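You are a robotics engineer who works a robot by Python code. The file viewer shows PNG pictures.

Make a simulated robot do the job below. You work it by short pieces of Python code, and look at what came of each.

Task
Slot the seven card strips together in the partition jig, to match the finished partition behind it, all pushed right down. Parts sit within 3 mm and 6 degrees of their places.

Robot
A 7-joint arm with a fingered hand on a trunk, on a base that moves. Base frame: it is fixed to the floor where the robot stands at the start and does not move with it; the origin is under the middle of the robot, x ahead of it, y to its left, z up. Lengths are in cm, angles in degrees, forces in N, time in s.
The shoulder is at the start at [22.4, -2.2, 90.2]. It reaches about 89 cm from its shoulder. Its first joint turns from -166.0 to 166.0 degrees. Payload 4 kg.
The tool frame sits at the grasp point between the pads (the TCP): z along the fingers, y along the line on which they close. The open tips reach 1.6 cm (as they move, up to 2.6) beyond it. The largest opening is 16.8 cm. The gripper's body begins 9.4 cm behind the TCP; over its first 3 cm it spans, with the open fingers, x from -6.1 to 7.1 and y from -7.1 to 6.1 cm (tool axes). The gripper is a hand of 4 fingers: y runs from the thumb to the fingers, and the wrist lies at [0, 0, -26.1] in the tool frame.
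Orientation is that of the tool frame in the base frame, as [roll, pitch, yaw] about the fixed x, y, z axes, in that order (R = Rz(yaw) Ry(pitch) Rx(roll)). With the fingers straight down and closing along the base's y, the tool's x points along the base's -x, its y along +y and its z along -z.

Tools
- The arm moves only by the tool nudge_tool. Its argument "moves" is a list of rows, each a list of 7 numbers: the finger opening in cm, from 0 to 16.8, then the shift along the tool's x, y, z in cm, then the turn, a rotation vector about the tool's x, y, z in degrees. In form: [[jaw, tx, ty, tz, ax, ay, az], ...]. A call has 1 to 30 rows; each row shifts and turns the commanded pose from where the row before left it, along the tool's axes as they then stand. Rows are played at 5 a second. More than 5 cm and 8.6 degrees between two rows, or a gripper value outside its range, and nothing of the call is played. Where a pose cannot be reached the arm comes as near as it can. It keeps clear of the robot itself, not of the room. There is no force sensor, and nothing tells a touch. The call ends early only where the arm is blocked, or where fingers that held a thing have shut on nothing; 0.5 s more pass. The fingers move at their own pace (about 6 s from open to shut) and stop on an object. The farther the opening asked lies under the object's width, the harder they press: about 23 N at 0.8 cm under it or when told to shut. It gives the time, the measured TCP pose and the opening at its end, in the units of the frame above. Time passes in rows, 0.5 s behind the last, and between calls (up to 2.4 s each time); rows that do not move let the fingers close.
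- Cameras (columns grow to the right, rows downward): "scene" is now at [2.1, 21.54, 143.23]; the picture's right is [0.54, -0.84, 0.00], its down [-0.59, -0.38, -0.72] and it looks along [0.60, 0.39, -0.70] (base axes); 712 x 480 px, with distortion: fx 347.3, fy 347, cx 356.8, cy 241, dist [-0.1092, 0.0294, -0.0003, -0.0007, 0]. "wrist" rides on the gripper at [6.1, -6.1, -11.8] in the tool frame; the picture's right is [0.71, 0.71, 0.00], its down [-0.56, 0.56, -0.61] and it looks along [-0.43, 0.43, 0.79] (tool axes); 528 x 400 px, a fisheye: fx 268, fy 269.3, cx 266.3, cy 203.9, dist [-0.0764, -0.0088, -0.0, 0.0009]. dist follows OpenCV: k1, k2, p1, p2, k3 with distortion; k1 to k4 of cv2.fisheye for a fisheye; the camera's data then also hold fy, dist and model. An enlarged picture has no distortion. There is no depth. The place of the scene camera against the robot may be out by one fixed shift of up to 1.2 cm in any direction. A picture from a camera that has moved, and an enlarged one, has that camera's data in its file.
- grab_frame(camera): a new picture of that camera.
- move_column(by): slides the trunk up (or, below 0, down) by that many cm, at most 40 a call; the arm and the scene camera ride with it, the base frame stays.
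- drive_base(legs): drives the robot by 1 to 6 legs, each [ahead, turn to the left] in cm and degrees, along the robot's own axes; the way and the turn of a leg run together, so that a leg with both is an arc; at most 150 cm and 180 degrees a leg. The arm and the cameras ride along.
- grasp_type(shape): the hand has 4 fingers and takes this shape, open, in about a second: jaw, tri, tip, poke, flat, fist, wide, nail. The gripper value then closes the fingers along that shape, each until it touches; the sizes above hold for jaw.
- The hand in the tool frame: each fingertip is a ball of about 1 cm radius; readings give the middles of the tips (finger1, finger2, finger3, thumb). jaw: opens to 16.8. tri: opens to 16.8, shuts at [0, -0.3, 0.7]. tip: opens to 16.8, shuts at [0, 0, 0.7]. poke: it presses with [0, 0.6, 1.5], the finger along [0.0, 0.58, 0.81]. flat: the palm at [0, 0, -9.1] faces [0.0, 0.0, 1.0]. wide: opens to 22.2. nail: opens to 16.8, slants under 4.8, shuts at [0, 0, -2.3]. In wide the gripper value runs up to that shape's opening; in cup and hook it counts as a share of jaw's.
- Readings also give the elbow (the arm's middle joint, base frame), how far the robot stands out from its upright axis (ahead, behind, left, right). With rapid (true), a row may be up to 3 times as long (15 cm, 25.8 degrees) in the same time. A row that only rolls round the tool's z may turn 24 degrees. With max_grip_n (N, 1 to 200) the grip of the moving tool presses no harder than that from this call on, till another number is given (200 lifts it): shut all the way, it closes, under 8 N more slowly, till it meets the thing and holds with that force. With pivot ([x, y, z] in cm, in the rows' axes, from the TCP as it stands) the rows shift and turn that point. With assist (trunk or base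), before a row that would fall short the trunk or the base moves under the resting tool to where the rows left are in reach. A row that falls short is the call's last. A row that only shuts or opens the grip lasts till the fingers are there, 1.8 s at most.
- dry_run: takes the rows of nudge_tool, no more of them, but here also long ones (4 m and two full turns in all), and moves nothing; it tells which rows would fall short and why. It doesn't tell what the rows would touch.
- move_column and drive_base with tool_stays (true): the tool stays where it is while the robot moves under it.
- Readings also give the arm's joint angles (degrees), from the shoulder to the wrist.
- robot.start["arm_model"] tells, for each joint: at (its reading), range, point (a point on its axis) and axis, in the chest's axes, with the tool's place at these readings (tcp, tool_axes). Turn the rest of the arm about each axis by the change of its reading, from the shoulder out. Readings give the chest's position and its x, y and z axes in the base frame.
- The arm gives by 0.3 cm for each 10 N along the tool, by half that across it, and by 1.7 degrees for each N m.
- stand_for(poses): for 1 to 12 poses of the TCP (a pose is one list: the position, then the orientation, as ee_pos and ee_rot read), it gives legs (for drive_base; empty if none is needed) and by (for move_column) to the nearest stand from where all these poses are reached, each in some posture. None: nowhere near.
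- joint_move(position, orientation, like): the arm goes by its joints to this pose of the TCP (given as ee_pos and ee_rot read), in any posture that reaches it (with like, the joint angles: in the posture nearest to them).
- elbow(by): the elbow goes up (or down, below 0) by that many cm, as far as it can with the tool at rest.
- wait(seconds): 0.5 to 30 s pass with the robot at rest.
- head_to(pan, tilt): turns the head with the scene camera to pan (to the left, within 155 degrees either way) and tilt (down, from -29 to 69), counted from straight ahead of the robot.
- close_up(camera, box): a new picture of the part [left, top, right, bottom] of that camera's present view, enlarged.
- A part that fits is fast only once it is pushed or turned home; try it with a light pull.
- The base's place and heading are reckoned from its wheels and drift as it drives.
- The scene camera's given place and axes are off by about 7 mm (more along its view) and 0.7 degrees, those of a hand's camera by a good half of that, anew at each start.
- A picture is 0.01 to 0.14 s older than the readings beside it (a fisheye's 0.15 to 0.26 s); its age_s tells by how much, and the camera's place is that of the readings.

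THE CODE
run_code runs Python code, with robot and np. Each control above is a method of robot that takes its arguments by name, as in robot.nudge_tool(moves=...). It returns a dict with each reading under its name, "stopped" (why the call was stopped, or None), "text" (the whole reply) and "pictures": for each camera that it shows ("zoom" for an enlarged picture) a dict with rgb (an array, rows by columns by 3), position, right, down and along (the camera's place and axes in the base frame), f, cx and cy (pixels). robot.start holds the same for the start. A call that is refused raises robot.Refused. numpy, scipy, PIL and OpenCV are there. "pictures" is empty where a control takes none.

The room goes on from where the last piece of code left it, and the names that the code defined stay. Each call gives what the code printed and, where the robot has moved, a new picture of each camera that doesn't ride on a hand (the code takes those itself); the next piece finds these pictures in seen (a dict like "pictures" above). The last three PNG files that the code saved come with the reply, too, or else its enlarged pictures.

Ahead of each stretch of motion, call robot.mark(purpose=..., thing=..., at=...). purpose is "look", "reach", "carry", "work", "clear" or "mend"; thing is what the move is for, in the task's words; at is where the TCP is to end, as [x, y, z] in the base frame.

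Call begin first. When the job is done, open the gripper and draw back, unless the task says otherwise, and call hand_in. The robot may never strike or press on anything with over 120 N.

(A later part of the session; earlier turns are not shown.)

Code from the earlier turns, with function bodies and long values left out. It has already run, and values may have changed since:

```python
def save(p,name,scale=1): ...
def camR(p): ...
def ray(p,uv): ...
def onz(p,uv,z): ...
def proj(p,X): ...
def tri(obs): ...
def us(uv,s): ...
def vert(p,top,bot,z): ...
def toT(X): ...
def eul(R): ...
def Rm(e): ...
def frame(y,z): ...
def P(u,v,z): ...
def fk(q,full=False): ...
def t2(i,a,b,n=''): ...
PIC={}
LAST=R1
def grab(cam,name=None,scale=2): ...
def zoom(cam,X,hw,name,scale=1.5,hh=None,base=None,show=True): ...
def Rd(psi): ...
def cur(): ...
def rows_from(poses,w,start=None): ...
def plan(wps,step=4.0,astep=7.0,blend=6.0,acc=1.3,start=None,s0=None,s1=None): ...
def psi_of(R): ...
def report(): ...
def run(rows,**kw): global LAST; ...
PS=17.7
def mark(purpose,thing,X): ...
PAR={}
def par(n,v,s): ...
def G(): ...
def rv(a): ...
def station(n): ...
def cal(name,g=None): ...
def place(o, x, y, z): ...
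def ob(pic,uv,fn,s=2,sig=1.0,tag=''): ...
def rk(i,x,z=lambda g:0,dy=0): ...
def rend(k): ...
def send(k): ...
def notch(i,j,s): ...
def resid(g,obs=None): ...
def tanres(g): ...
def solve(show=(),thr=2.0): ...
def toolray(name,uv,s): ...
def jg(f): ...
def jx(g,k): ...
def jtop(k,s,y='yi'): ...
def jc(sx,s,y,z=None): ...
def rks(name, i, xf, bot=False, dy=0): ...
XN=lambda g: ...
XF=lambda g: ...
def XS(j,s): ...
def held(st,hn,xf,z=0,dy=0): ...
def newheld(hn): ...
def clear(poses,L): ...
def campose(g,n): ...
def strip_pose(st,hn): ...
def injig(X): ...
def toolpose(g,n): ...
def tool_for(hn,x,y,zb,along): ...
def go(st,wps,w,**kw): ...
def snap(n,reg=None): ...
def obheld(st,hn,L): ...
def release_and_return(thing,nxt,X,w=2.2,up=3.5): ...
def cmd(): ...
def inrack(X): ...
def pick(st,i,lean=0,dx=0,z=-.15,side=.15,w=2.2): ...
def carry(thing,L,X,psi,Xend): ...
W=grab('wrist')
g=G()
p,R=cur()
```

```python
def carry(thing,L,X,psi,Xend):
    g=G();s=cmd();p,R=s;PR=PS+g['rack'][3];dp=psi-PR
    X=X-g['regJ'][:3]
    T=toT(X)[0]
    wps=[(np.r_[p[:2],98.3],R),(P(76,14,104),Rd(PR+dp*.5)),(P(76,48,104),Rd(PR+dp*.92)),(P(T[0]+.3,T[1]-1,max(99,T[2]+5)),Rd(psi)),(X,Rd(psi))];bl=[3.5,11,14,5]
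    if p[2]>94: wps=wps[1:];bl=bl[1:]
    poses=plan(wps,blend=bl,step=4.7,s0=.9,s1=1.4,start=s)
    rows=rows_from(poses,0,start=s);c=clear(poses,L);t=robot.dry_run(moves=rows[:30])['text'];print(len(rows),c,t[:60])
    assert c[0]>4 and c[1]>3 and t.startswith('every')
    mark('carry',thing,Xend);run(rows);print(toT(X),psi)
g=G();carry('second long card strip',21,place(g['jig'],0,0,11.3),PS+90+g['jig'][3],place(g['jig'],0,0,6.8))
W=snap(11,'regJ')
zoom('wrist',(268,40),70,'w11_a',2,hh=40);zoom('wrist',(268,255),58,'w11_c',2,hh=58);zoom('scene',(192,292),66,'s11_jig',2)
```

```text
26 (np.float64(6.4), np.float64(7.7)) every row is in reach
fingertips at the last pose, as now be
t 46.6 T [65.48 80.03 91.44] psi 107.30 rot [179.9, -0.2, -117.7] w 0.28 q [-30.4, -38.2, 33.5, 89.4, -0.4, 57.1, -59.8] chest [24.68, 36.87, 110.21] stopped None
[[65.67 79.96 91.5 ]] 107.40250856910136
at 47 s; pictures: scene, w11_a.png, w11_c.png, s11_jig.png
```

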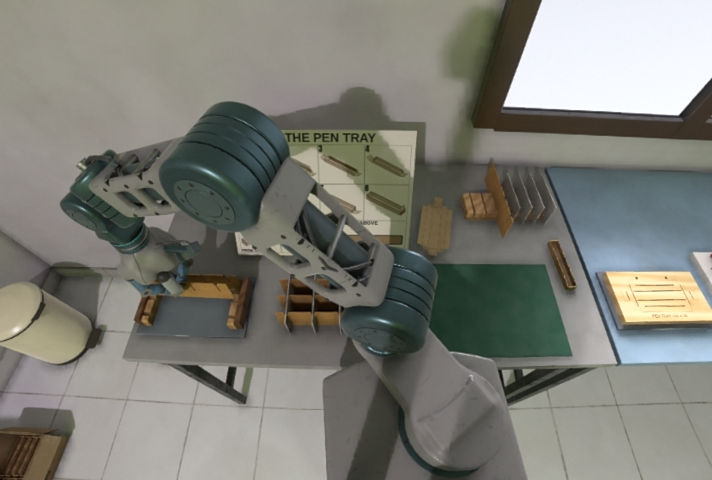

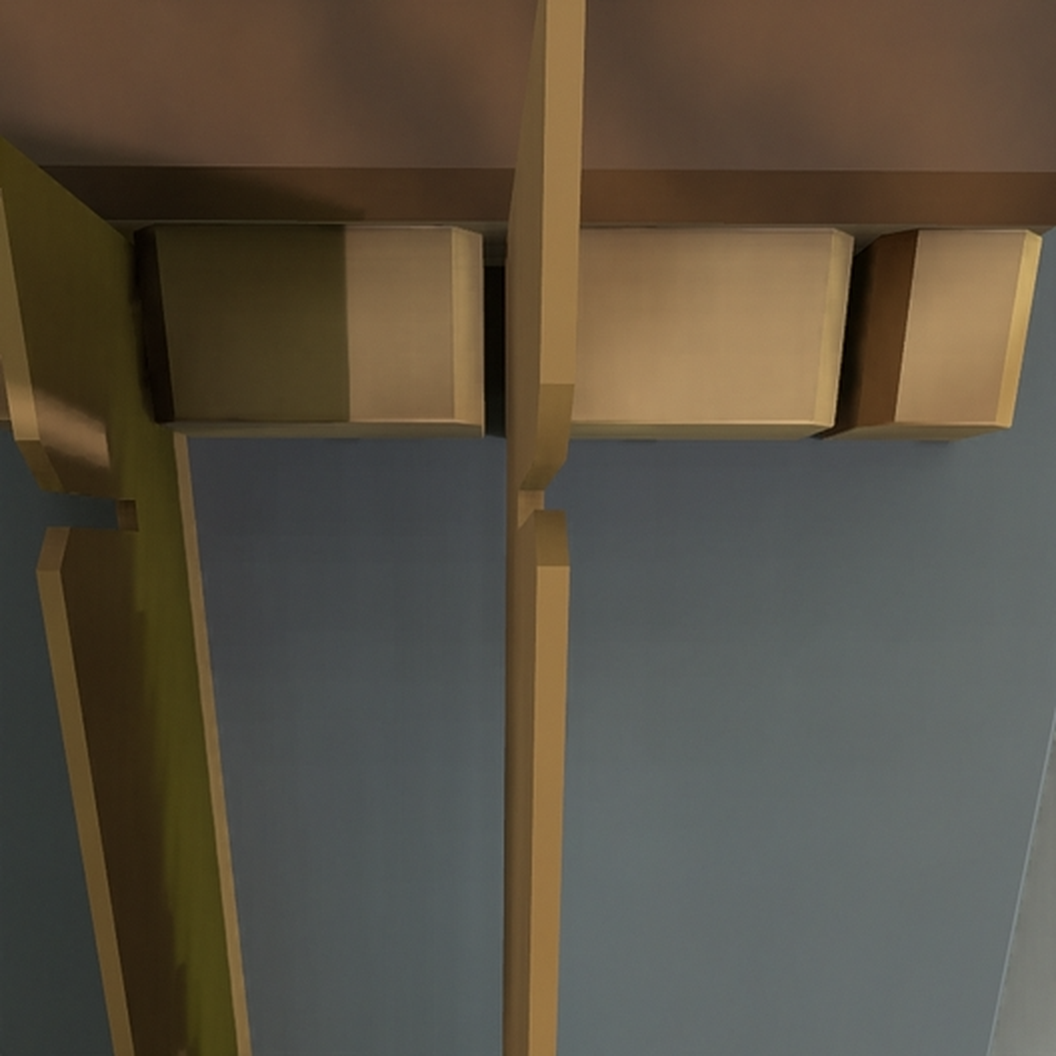

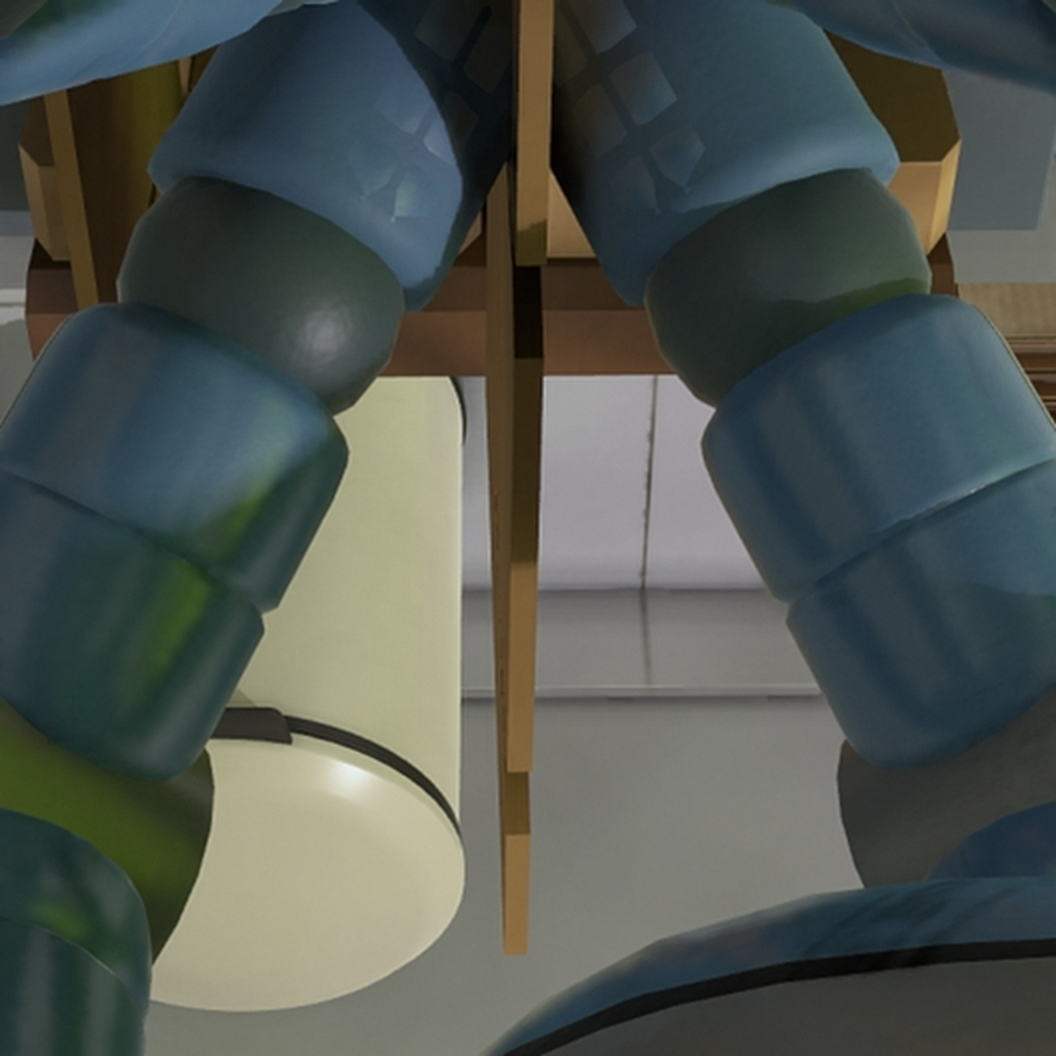

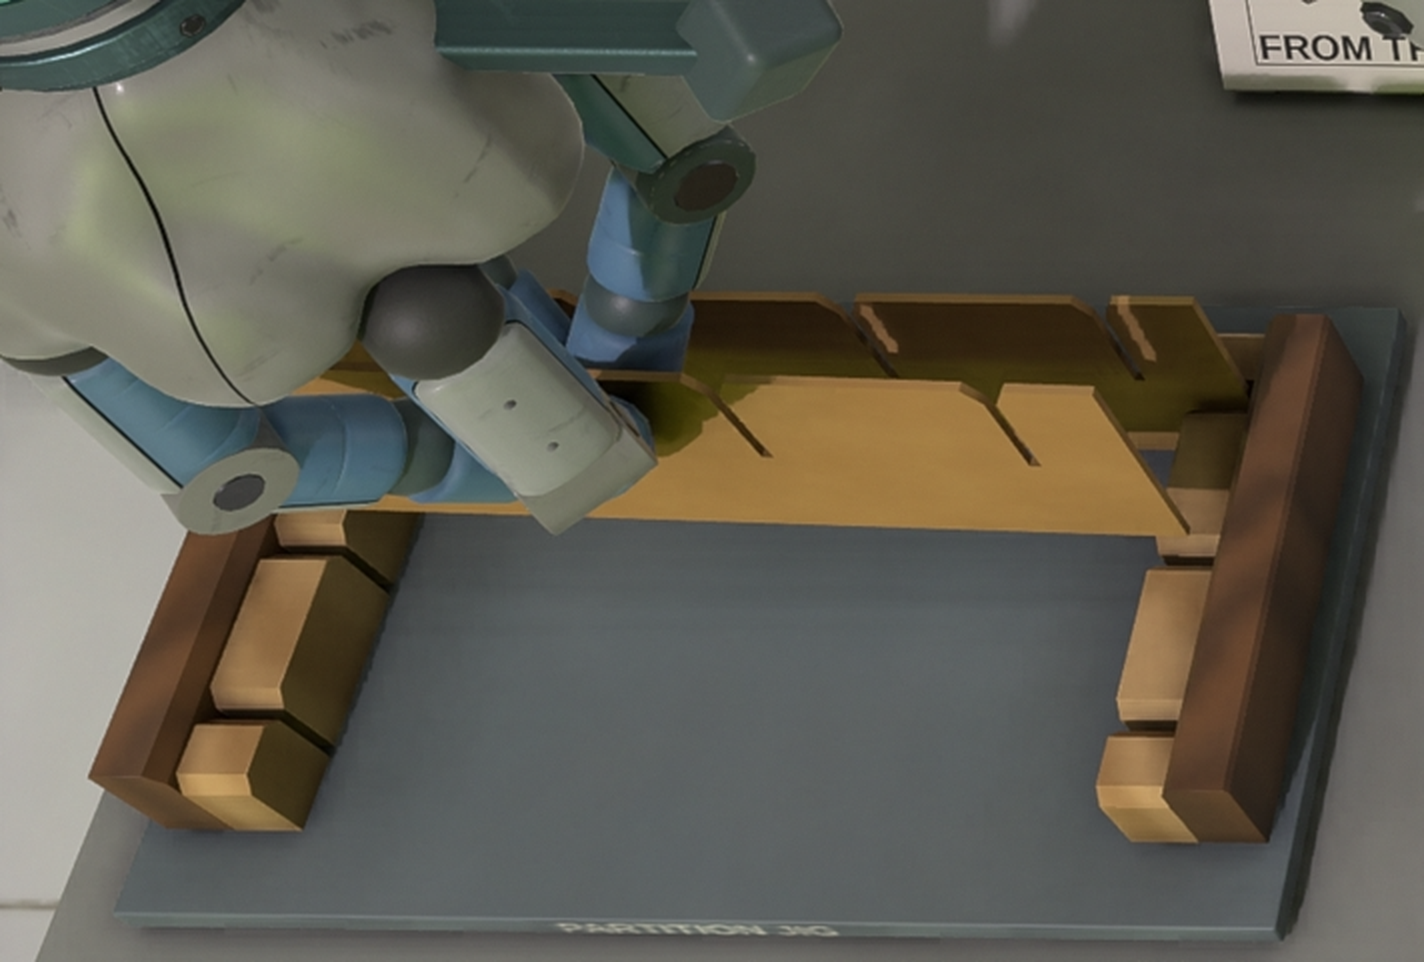

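```python
def jigobs(pic,side,inner={},outer={},sig=1):
    for k,uv in inner.items(): ob(pic,uv,jtop(k,side),tag=f'i{k}',sig=sig)
    for k,uv in outer.items(): ob(pic,uv,jtop(k,side,'yw'),tag=f'o{k}',sig=sig)
jigobs('w11_a',-1,{5:(174,421),4:(454,423),1:(894,425),0:(994,425)},{5:(158,225),4:(451,227),1:(919,229),0:(1026,230)})
jigobs('w11_c',1,{0:(943,161),7:(38,166)},sig=1.5);ob('w11_c',(25,315),jc(1,1,'yc','hw'),sig=1.5)
newheld('h11')
obheld('w11','h11',[('w11_a',(552.5,566),XS(0,1),0,0),('w11_a',(557,384),XS(0,-1),0,0),('w11_c',(531.5,266),XS(2,-1),0,0),('w11_c',(529,358),XS(2,1),0,0),('w11_c',(519,771),XS(3,-1),0,0),('w11_c',(515,954),XF,0,0),
   ('s11_jig',(1094,386),XN,0,-.1),('s11_jig',(1188,535),XN,1,.1),('s11_jig',(1004,383),XS(0,-1),0,-.1),('s11_jig',(1036,466),XS(0,0),.5,.1),('s11_jig',(769,458),XS(1,0),.5,.1)])
solve(['mount','jig','h11','st_w11','regJ'])
g=G()
for z in (0,1): E=injig(np.array([held('w11','h11',xf,z)(g) for xf in (XN,XF)]));print(E)
if np.abs(E[:,0]).max()<.6 and abs(E[:,1].mean())<.6:
    run(go('w11',[tool_for('h11',0,0,3.4,90),tool_for('h11',0,0,-.1,90)],0,step=.6,astep=1.2,acc=.4,blend=.3))
    print(toT(tool_for('h11',0,0,-.1,90)[0]-g['regJ'][:3]),eul(tool_for('h11',0,0,-.1,90)[1]))
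    W=snap(12,'regJ')
    zoom('wrist',(268,60),85,'w12_a',1.5,hh=60);zoom('scene',(192,292),66,'s12_jig',2)
```

```text
its 3 rms 0.48 bad [('w2_sam', 'b0rb', [-2.1, 0.2]), ('w6_a', 'held', [0.2, -3.0]), ('w11_a', 'o5', [-2.0, 0.2])]
mount [-0.524, 0.232, 0.59, 0.056, 0.502, -0.008] +- [0.05, 0.05, 0.11, 0.05, 0.11, 0.12]
jig [65.923, 79.829, 80.074, -0.279] +- [0.16, 0.16, 0.21, 0.14]
h11 [-0.134, 0.065, 0.205, -1.742, -1.626, -0.378] +- [0.07, 0.02, 0.12, 0.37, 0.14, 0.15]
st_w11 [-0.042, 0.018, -0.033, 0.011, 0.043, -0.004] +- [0.02, 0.02, 0.03, 0.06, 0.06, 0.05]
regJ [0.269, -0.034, -0.155, -0.002, 0.011, -0.024] +- [0.15, 0.15, 0.15, 0.07, 0.08, 0.08]
[[ -0.37 -10.51  11.12]
 [ -0.17  10.46  11.69]]
[[ -0.19 -10.32   4.12]
 [  0.    10.65   4.69]]
t 49.0 T [65.95 80.11 86.94] psi 108.02 rot [179.8, -2.1, -117.0] w 0.21 q [-30.5, -36.8, 40.1, 88.2, -2.0, 53.5, -60.5] chest [24.66, 36.88, 110.21] stopped None
[[65.74 80.07 86.92]] [ 179.91   -2.38 -117.2 ]
at 49 s; pictures: scene, w12_a.png, s12_jig.png
```

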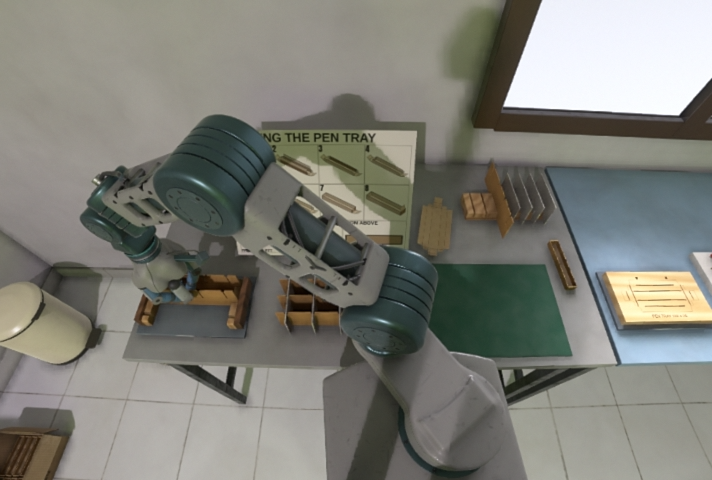

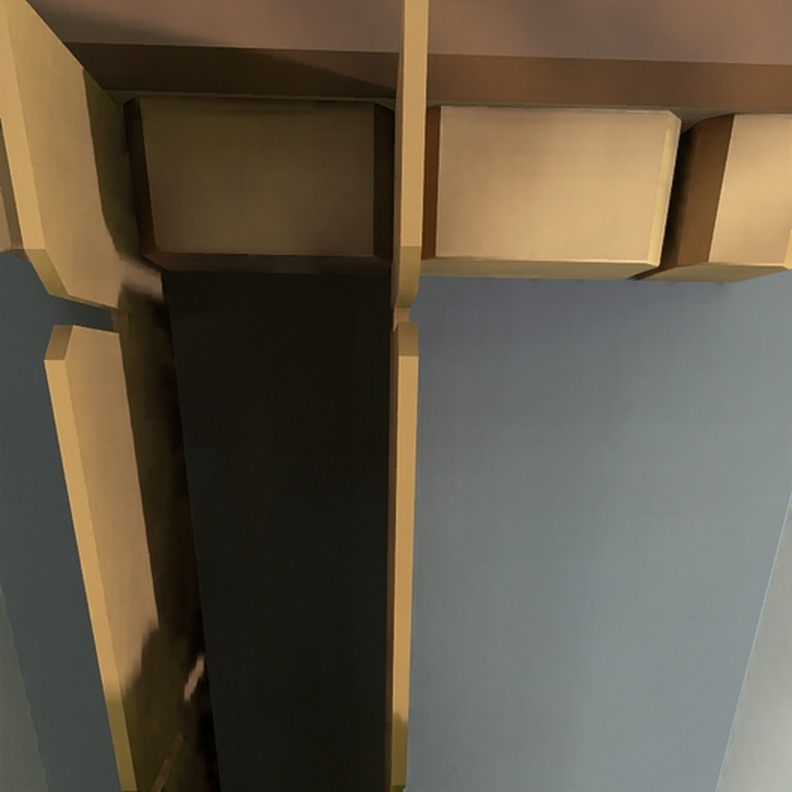

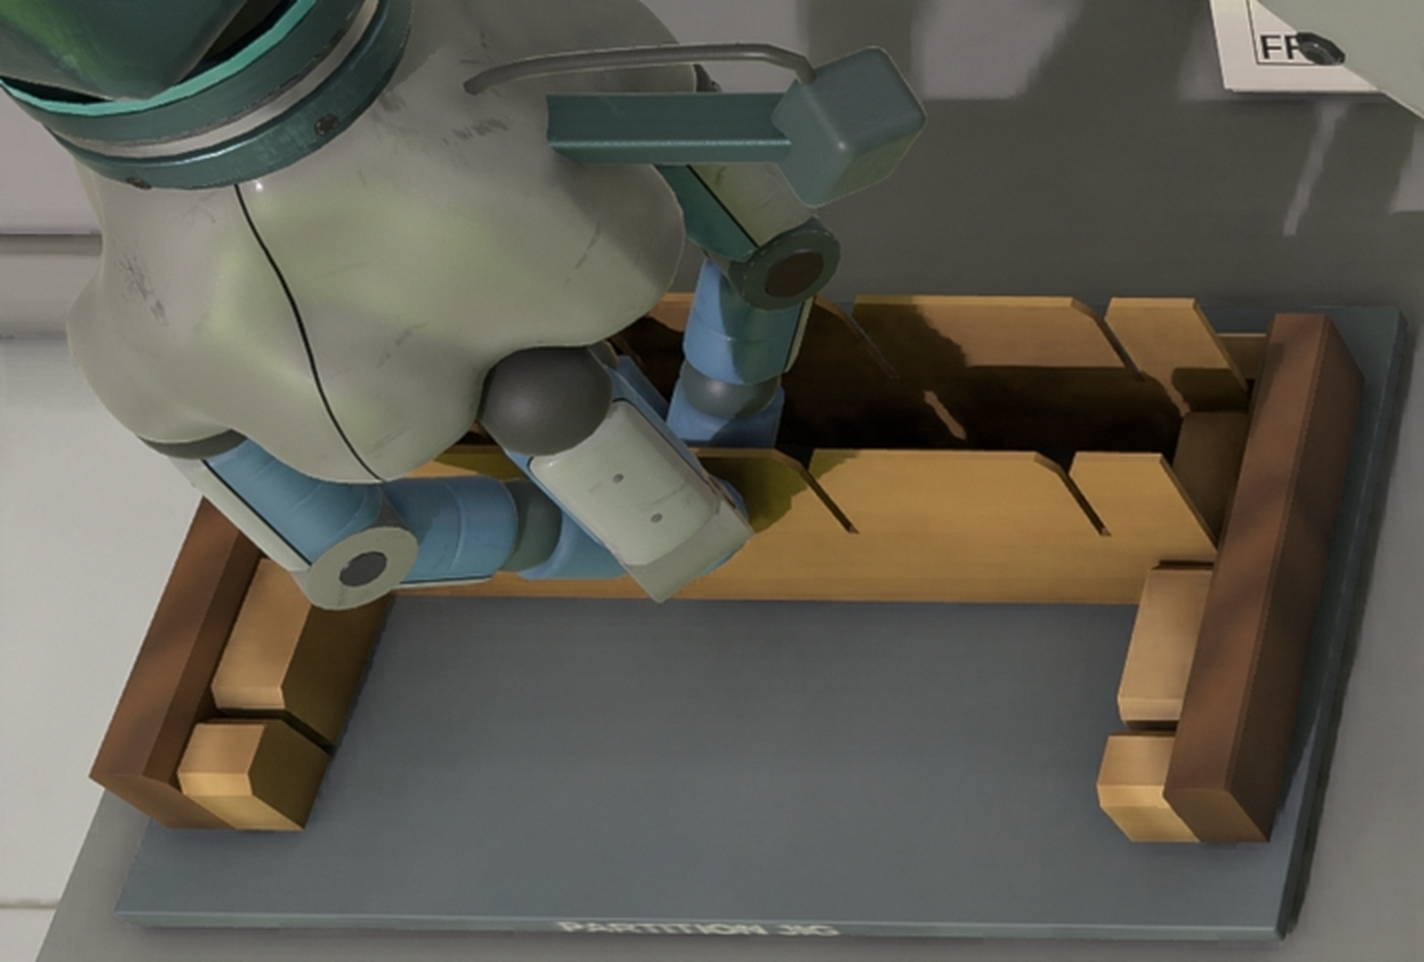

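```python
g=G();F=injig(onz(cal('s12_jig'),us([(420,596),(800,601),(1130,604)],2),g['jig'][2]));print(F)
print(injig(onz(cal('s12_jig'),us([(1162,454),(1076,453),(815,450)],2),g['jig'][2]+7)))
assert np.abs(F[:,0]+.12).max()<.1
def release_and_return(thing,nxt,X,w=2.2,up=2.5):
    p,R=cur();g=G();PR=PS+g['rack'][3];dp=psi_of(R)-PR
    mark('clear',thing,p+[0,0,up])
    run([[w,0,0,0,0,0,0]]+rows_from(plan([(p+[0,0,up],R)],step=1.5,acc=.8,s1=2),w))
    if LAST['stopped']: return
    back(nxt,X,w)
def back(nxt,X,w=2.2):
    s=cmd();p,R=s;g=G();PR=PS+g['rack'][3];dp=psi_of(R)-PR;T=toT(X)[0]
    poses=plan([(p+[0,0,6],R),(P(76,48,101),Rd(PR+dp*.65)),(P(79,min(15,T[1]+16),100),Rd(PR+dp*.2)),(X+[0,0,4],Rd(PR)),(X,Rd(PR))],blend=[5,14,12,3],step=4.5,start=s)
    c=clear(poses[2:],0);rows=rows_from(poses,w,start=s);t=robot.dry_run(moves=rows[:30])['text'];print(len(poses),c,t[:40])
    assert min(c)>4 and t.startswith('every')
    mark('reach',nxt,X-[0,0,2.75]);run(rows);print(toT(X),PR)
X=place(g['rack'],0,g['rack'][4]+.15,2.6)
release_and_return('second long card strip','third long card strip',X)
W=snap(13)
zoom('scene',(192,292),66,'s13_jig',1.5);zoom('wrist',(225,75),75,'w13_a',2,hh=75);zoom('wrist',(250,200),80,'w13_c',2,hh=80)
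```

```text
[[-0.15  8.33  0.  ]
 [-0.16 -0.3   0.  ]
 [-0.12 -7.77  0.  ]]
[[  0.26 -10.52   7.  ]
 [  0.26  -8.72   7.  ]
 [  0.25  -3.23   7.  ]]
t 50.8 T [65.9  80.05 89.4 ] psi 107.82 rot [179.9, -2.0, -117.2] w 2.12 q [-30.7, -36.6, 37.2, 87.6, -2.1, 57.0, -60.4] chest [24.68, 36.87, 110.21] stopped None
24 (np.float64(8.7), np.float64(11.3)) every row is in reach
fingertips at the 
t 56.0 T [95.14  6.09 89.96] psi 18.90 rot [179.9, -0.1, 153.9] w 2.16 q [36.5, -11.6, 33.0, 93.6, -0.2, 53.5, -65.1] chest [24.7, 36.86, 110.21] stopped None
[[95.17  6.07 89.99]] 19.00635717024577
at 56 s; pictures: scene, s13_jig.png, w13_a.png, w13_c.png
```

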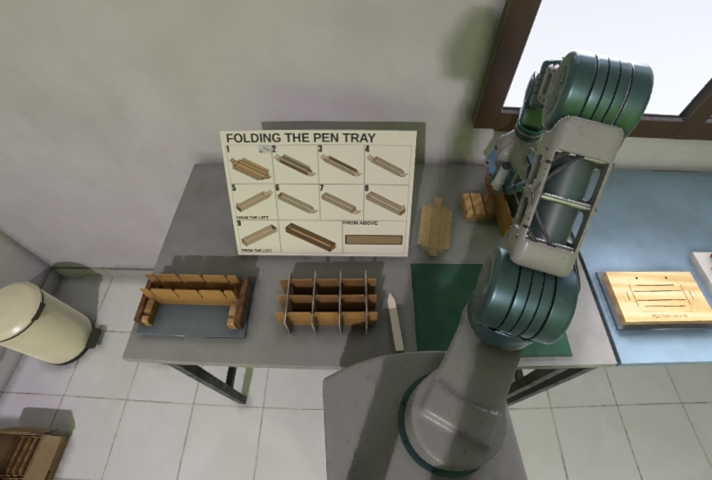

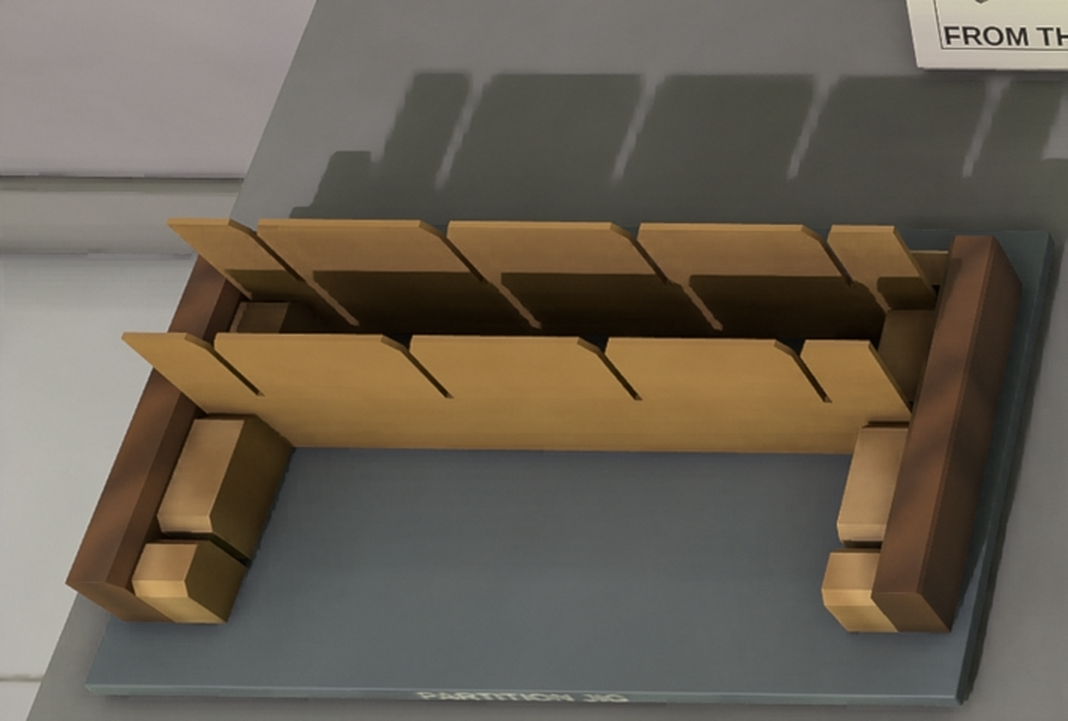

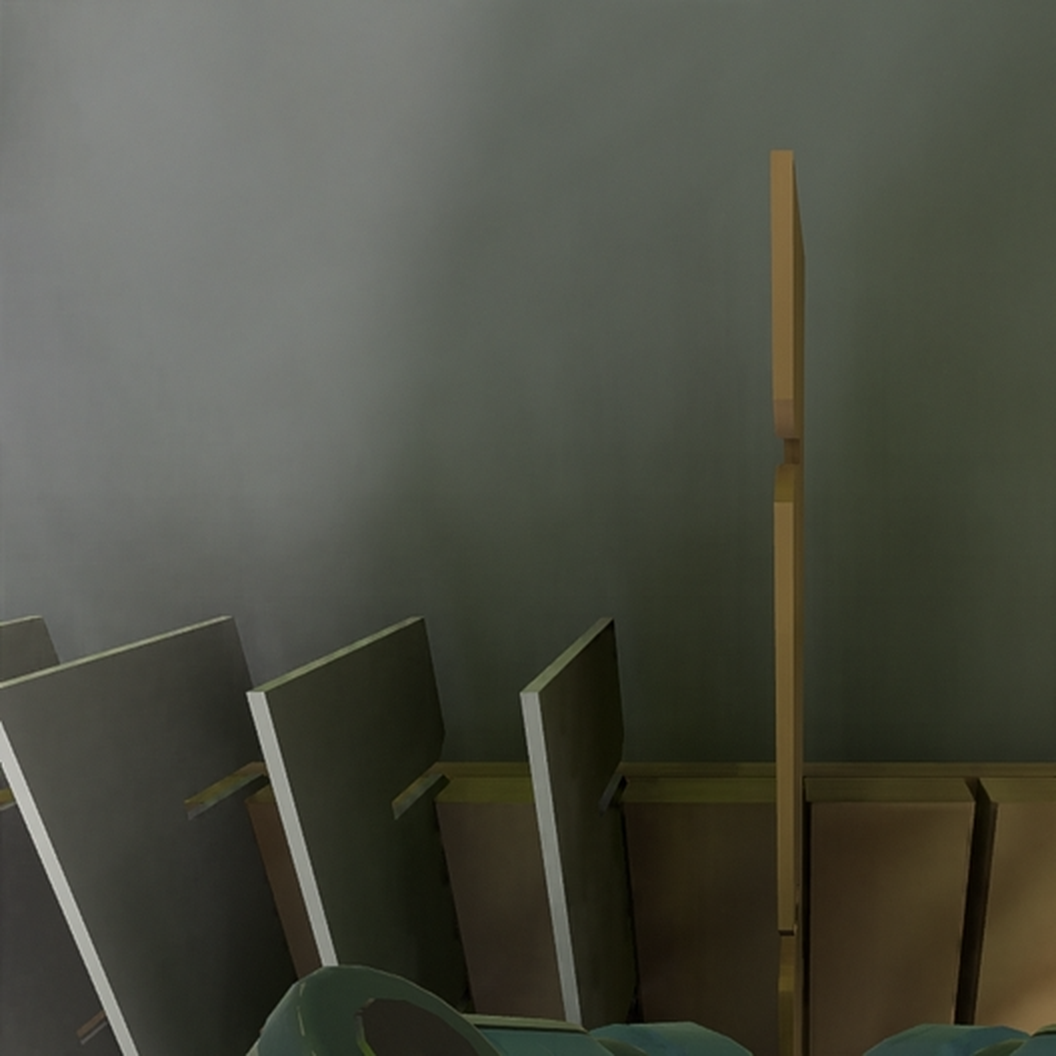

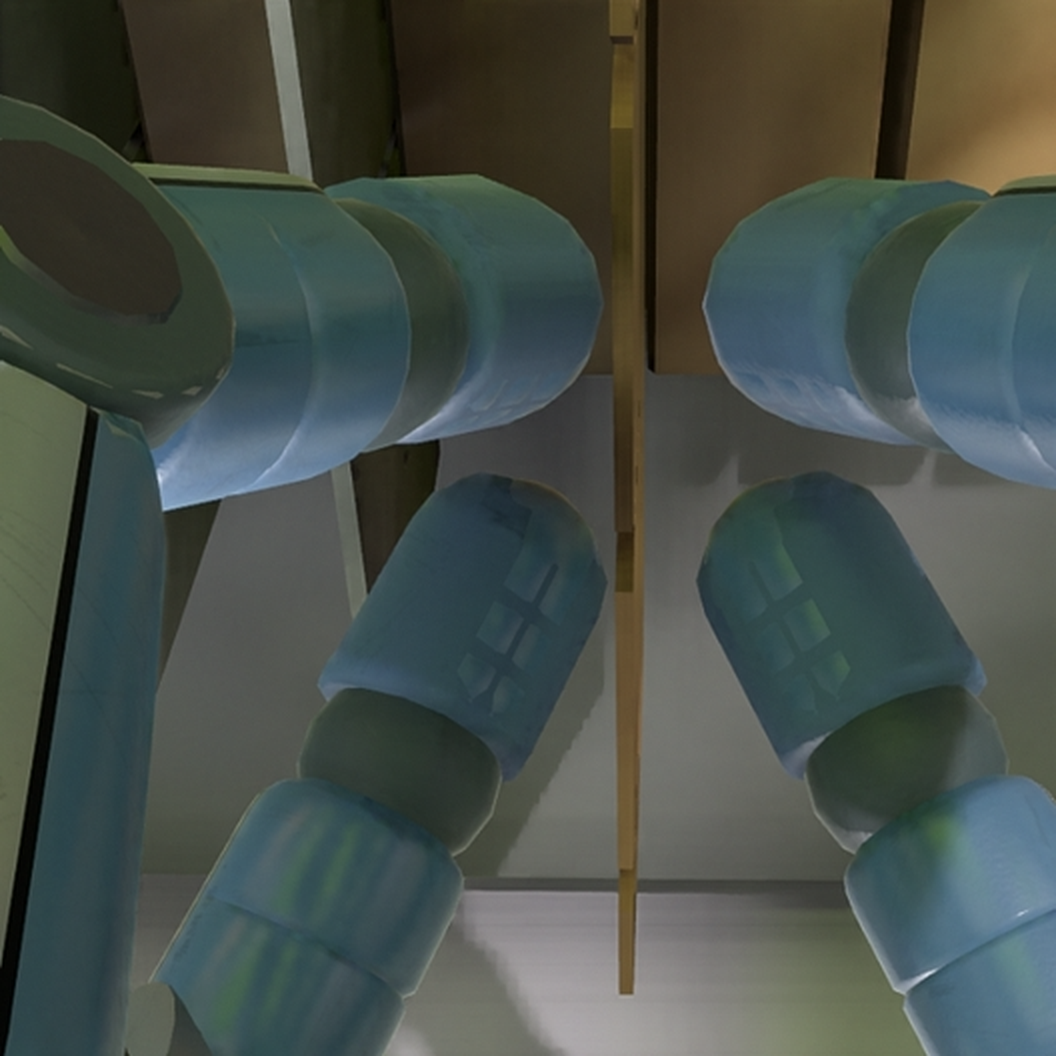

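```python
par('r2',[0,0,0,0],np.array([.2,.4,.2,.5]))
for k,uv in dict(g0n=(529,693),g1n=(255.5,692),g0nb=(607,619),g1nb=(417,617),g2nb=(226,616),g3nb=(35,616)).items(): ob('w13_a',uv,rend(k),tag=k)
ob('w13_a',(782,150),rks('r2',2,XN));ob('w13_a',(784,503),rks('r2',2,XS(0,1)));ob('w13_c',(627,994),rks('r2',2,XF));ob('w13_c',(624,533),rks('r2',2,XS(2,-1)));ob('w13_c',(621,128),rks('r2',2,XS(1,1)))
solve(['rack','r2','st_w13'])
p,R=toolpose(G(),'w13');print(inrack(p),psi_of(R),eul(R))
def pick(st,i,lean=0,dx=0,z=-.15,side=.15,w=2.2):
    g=G();R=Rd(PS+g['rack'][3]);y=(3-i)*g['rack'][4]
    wps=[(place(g['rack'],dx,y+lean+.1,1.8),R),(place(g['rack'],dx,y+lean+.15,.8),R),(place(g['rack'],dx,y+side,z),R)]
    s=toolpose(g,st);poses=plan(wps,start=s,step=.8,acc=.5,blend=.4)
    ws=[w]*len(poses)+[1.7,0,0];E=(place(g['rack'],dx,y,z),R);poses+=[E,E,E]
    rows=rows_from(poses,ws,start=s);rows[-2][1:]=[0]*6;rows[-1][1:]=[0]*6
    run(rows);print(inrack(cur()[0]),LAST['fingertips'])
pick('w13',2,lean=G()['r2'][1])
zoom('wrist',(250,215),85,'wx_c',1.3,hh=85)
```

```text
its 3 rms 0.5 bad [('w2_sam', 'b0rb', [-2.2, 0.2]), ('w6_a', 'held', [0.2, -2.9]), ('w11_a', 'o5', [-2.0, 0.1]), ('w13_c', '', [-0.2, 2.1])]
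rack [95.319, 2.725, 87.314, 1.492, 3.212] +- [0.07, 0.03, 0.12, 0.14, 0.01]
r2 [0.01, -0.2, 0.0, 0.014] +- [0.02, 0.02, 0.2, 0.11]
st_w13 [-0.101, -0.109, 0.195, -0.017, 0.029, -0.023] +- [0.02, 0.02, 0.03, 0.06, 0.06, 0.06]
[[-0.28  3.28  2.88]] 18.90919451996326 [179.99  -0.12 153.91]
t 58.4 T [95.56  5.87 86.92] psi 19.50 rot [180.0, -0.1, 154.5] w 1.91 q [36.4, -11.5, 37.2, 93.4, -0.2, 49.4, -65.6] chest [24.69, 36.86, 110.21] stopped None
[[ 0.32  3.13 -0.39]] [[1.01, 0.02, 0.3], [-0.01, 1.05, 0.32], [-1.14, 0.02, 0.33], [0.03, -1.19, 0.27]]
at 58 s; pictures: scene, wx_c.png
```

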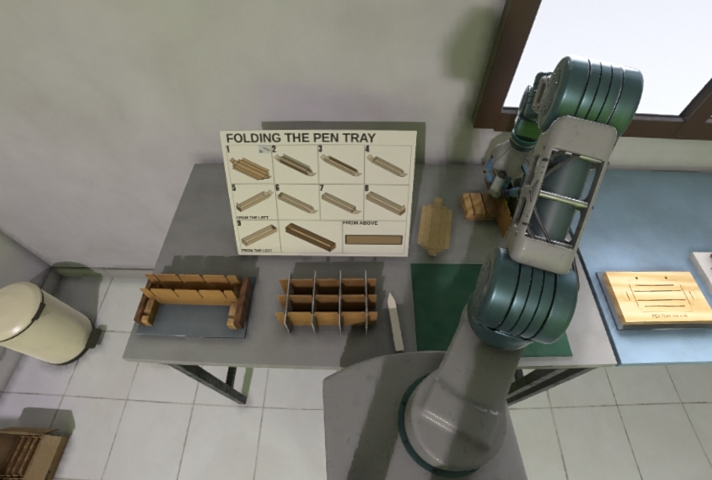

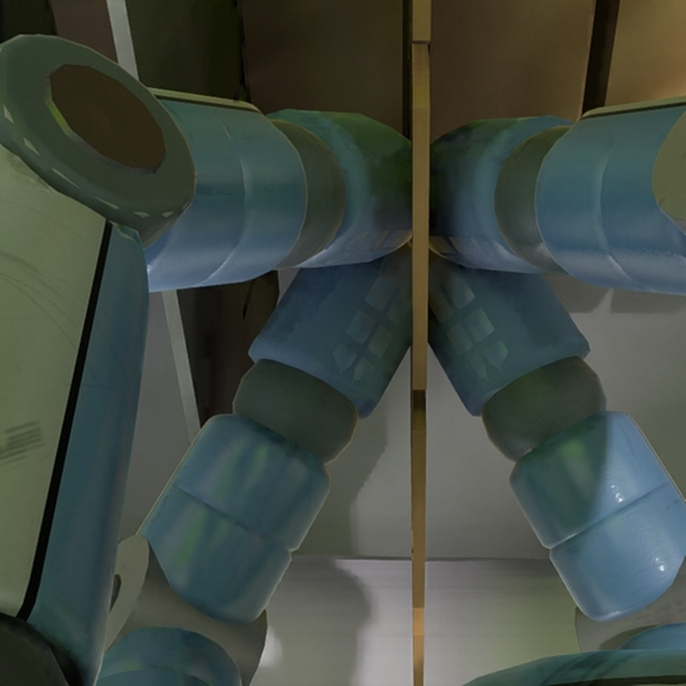

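```python
for k in PAR:
    if k.startswith('st_'): PAR[k][2]=np.array([.1]*3+[.1]*3)
_station=station
def station(n):
    r=_station(n);PAR['st_'+n][2]=np.array([.12]*3+[.12]*3);return r
g=G();mark('carry','third long card strip',place(g['jig'],-g['pg'],0,6.8))
def lift(h=8.3):
    p,R=cur();run(rows_from(plan([(p+[0,0,h],R)],step=2.5,acc=.8,s1=1.5),0));print(LAST['fingertips'])
lift()
zoom('wrist',(250,215),85,'wx_c',1.3,hh=85)
```

```text
t 60.0 T [95.48  5.8  95.18] psi 19.50 rot [180.0, 0.0, 154.5] w 1.95 q [35.9, -10.8, 28.9, 88.9, -0.2, 62.2, -65.8] chest [24.69, 36.86, 110.21] stopped None
[[0.99, -0.05, 0.32], [-0.01, 1.05, 0.32], [-1.14, 0.02, 0.33], [0.03, -1.19, 0.27]]
at 60 s; pictures: scene, wx_c.png
```

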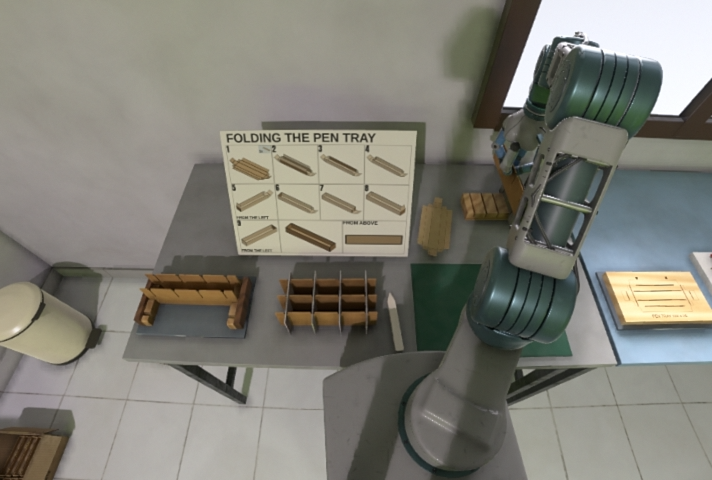

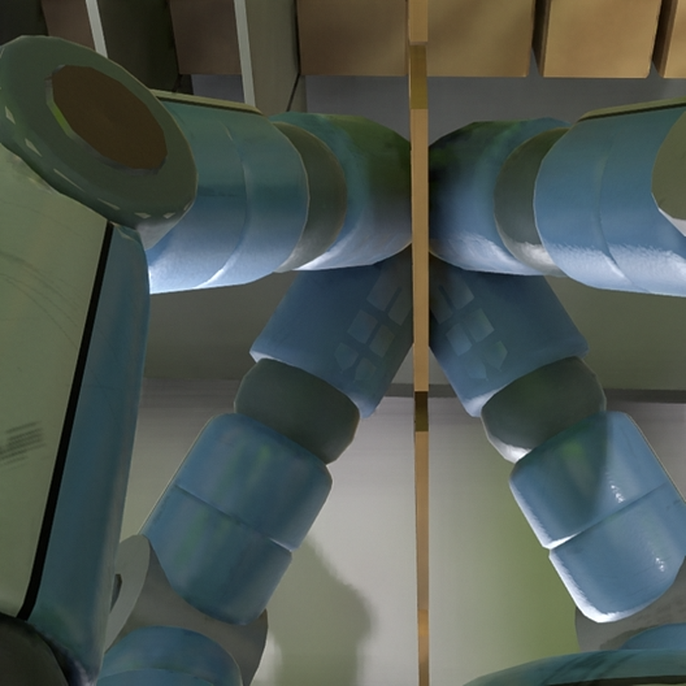

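```python
g=G();carry('third long card strip',21,place(g['jig'],-g['pg'],0,11.1),PS+90+g['jig'][3],place(g['jig'],-g['pg'],0,6.8))
W=snap(14,'regJ')
zoom('wrist',(235,45),75,'w14_a',2,hh=45);zoom('wrist',(255,255),60,'w14_c',2,hh=60);zoom('scene',(192,292),66,'s14_jig',2)
```

```text
26 (np.float64(6.6), np.float64(7.6)) every row is in reach
fingertips at the last pose, as now be
t 65.7 T [61.73 79.95 91.37] psi 107.60 rot [179.8, 0.0, -117.4] w 1.95 q [-33.2, -39.7, 30.6, 94.3, -0.3, 55.0, -55.9] chest [24.69, 36.88, 110.21] stopped None
[[61.85 79.96 91.31]] 107.56421861919523
at 66 s; pictures: scene, w14_a.png, w14_c.png, s14_jig.png
```

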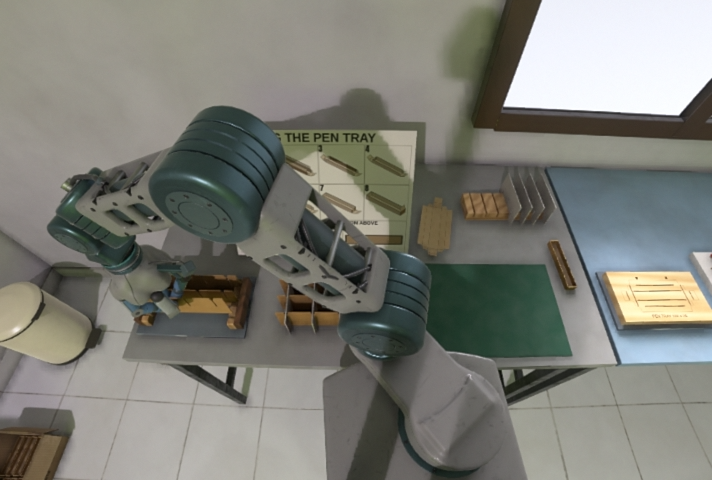

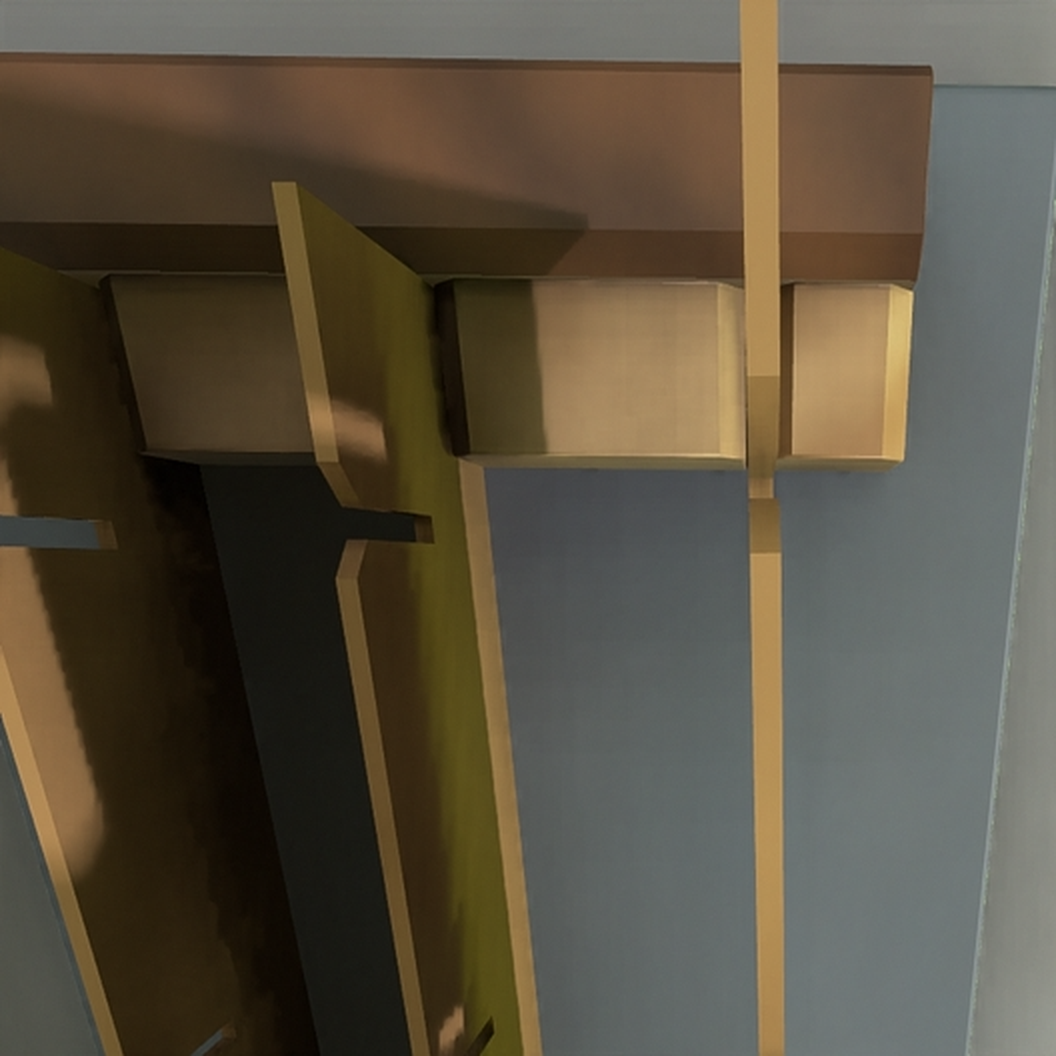

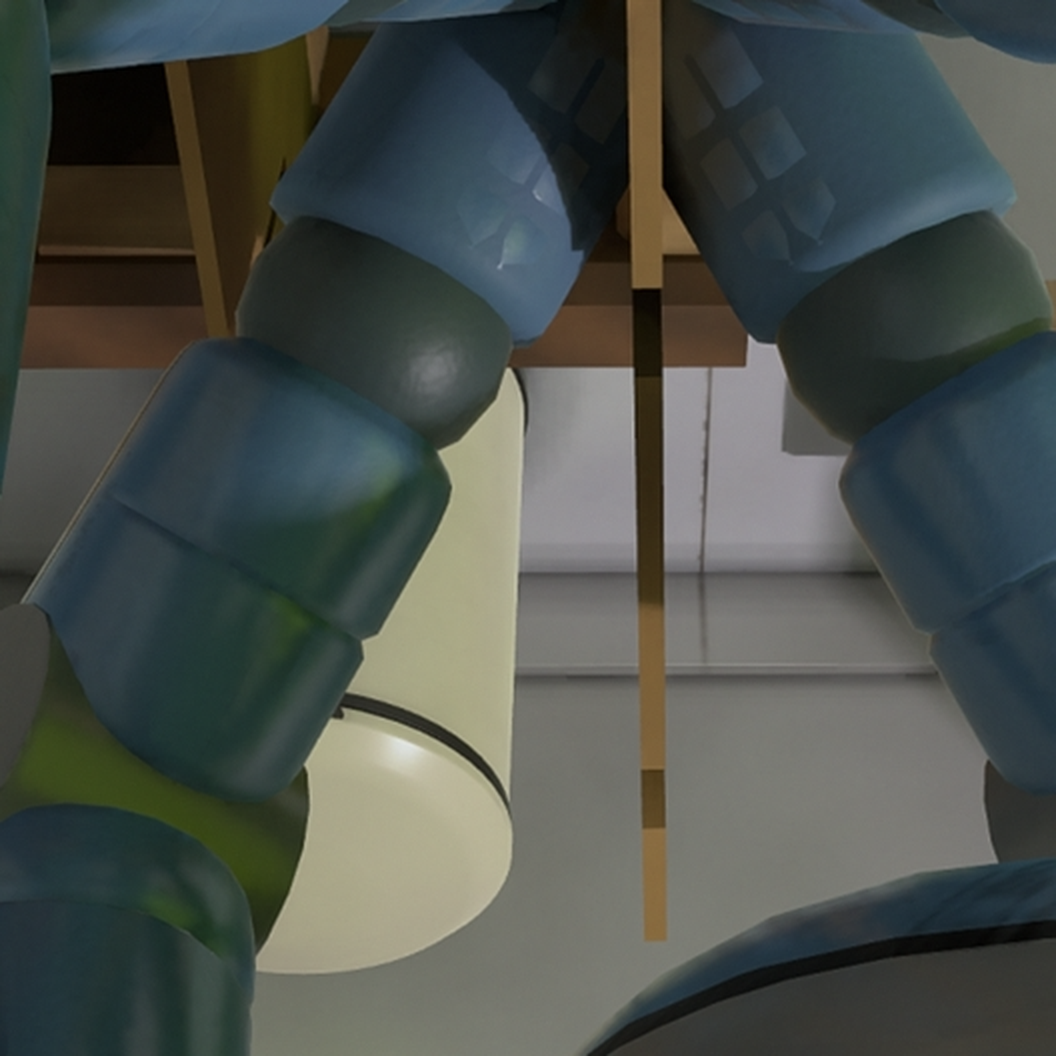

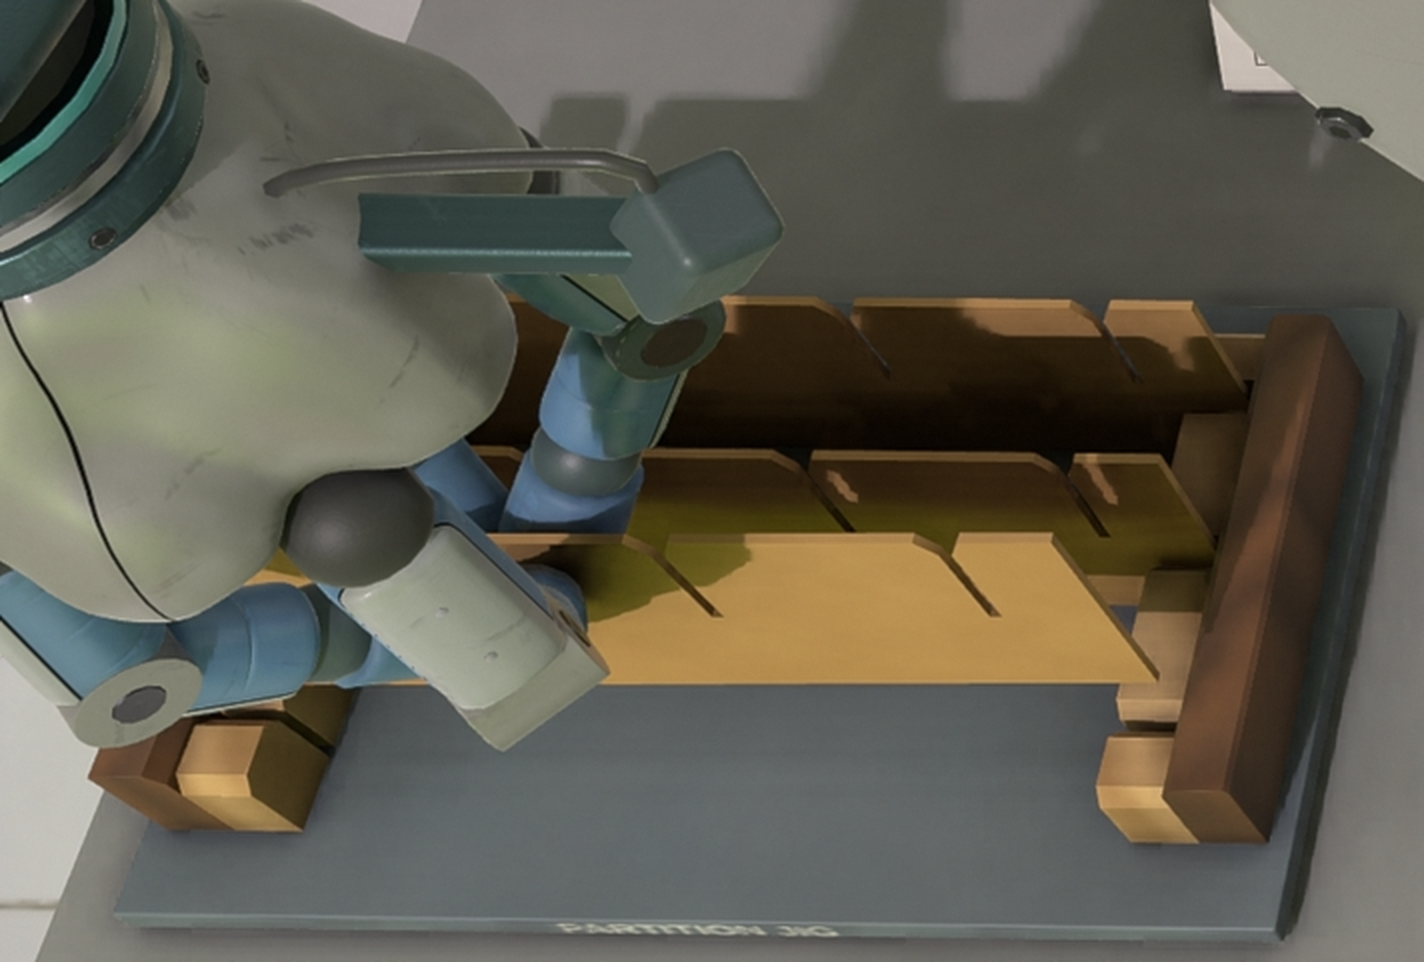

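```python
jigobs('w14_a',-1,{5:(146,451),3:(469,454),2:(717,456),1:(792,457),0:(882,458)},{5:(109,276),3:(454,279),2:(718,282),1:(794,283),0:(890,284)})
ob('w14_a',(933,66),jc(-1,-1,'yo','hw'));ob('w14_a',(923,234),jc(-1,-1,'yc','hw'));ob('w14_c',(746,366),jc(-1,1,'yo','hw'),sig=1.5)
newheld('h14')
obheld('w14','h14',[('w14_a',(765.5,553),XS(0,1),0,0),('w14_a',(763,376),XS(0,-1),0,0),('w14_c',(647,288),XS(2,-1),0,0),('w14_c',(648,377),XS(2,1),0,0),('w14_c',(653,770),XS(3,-1),0,0),('w14_c',(655,940),XF,0,0),
   ('s14_jig',(1053,533),XN,0,-.1),('s14_jig',(1158,682),XN,1,.1),('s14_jig',(958,533),XS(0,-1),0,-.1),('s14_jig',(996,617),XS(0,0),.5,.1),('s14_jig',(718,618),XS(1,0),.5,.1),('s14_jig',(671,534),XS(1,-1),0,-.1)])
solve(['mount','jig','h14','st_w14','regJ'],thr=2.5)
g=G();x0=-g['pg']
for z in (0,1): E=injig(np.array([held('w14','h14',xf,z)(g) for xf in (XN,XF)]));print(E)
if np.abs(E[:,0]-x0).max()<.6 and abs(E[:,1].mean())<.6:
    run(go('w14',[tool_for('h14',x0-.04,0,3.4,90),tool_for('h14',x0-.04,0,-.12,90)],0,step=.6,astep=1.2,acc=.4,blend=.3))
    print(toT(tool_for('h14',x0,0,-.12,90)[0]-g['regJ'][:3]-g['st_w14'][:3]),eul(tool_for('h14',0,0,-.1,90)[1]))
    zoom('scene',(192,292),66,'s15_jig',2)
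```

```text
its 3 rms 0.47 bad [('w6_a', 'held', [0.2, -3.0])]
mount [-0.547, 0.242, 0.627, 0.059, 0.545, -0.034] +- [0.05, 0.05, 0.11, 0.05, 0.11, 0.12]
jig [65.899, 79.925, 79.98, -0.236] +- [0.16, 0.19, 0.22, 0.14]
h14 [-0.26, -0.023, 0.562, -0.295, -0.452, 1.121] +- [0.07, 0.02, 0.12, 0.34, 0.15, 0.15]
st_w14 [-0.081, 0.04, 0.016, 0.061, 0.026, -0.055] +- [0.05, 0.05, 0.05, 0.09, 0.1, 0.07]
regJ [0.207, 0.029, -0.172, 0.008, 0.002, -0.032] +- [0.16, 0.16, 0.15, 0.07, 0.08, 0.08]
[[ -3.82 -10.74  11.79]
 [ -4.25  10.26  12.03]]
[[ -3.8  -10.67   4.77]
 [ -4.24  10.34   5.01]]
t 68.0 T [61.97 80.67 87.78] psi 106.30 rot [180.0, 0.2, -118.7] w 2.28 q [-33.7, -39.0, 36.2, 93.5, 0.1, 50.1, -55.2] chest [24.52, 36.82, 110.14] stopped None
[[61.92 80.17 86.47]] [-179.88   -0.53 -118.66]
at 68 s; pictures: scene, s15_jig.png
```

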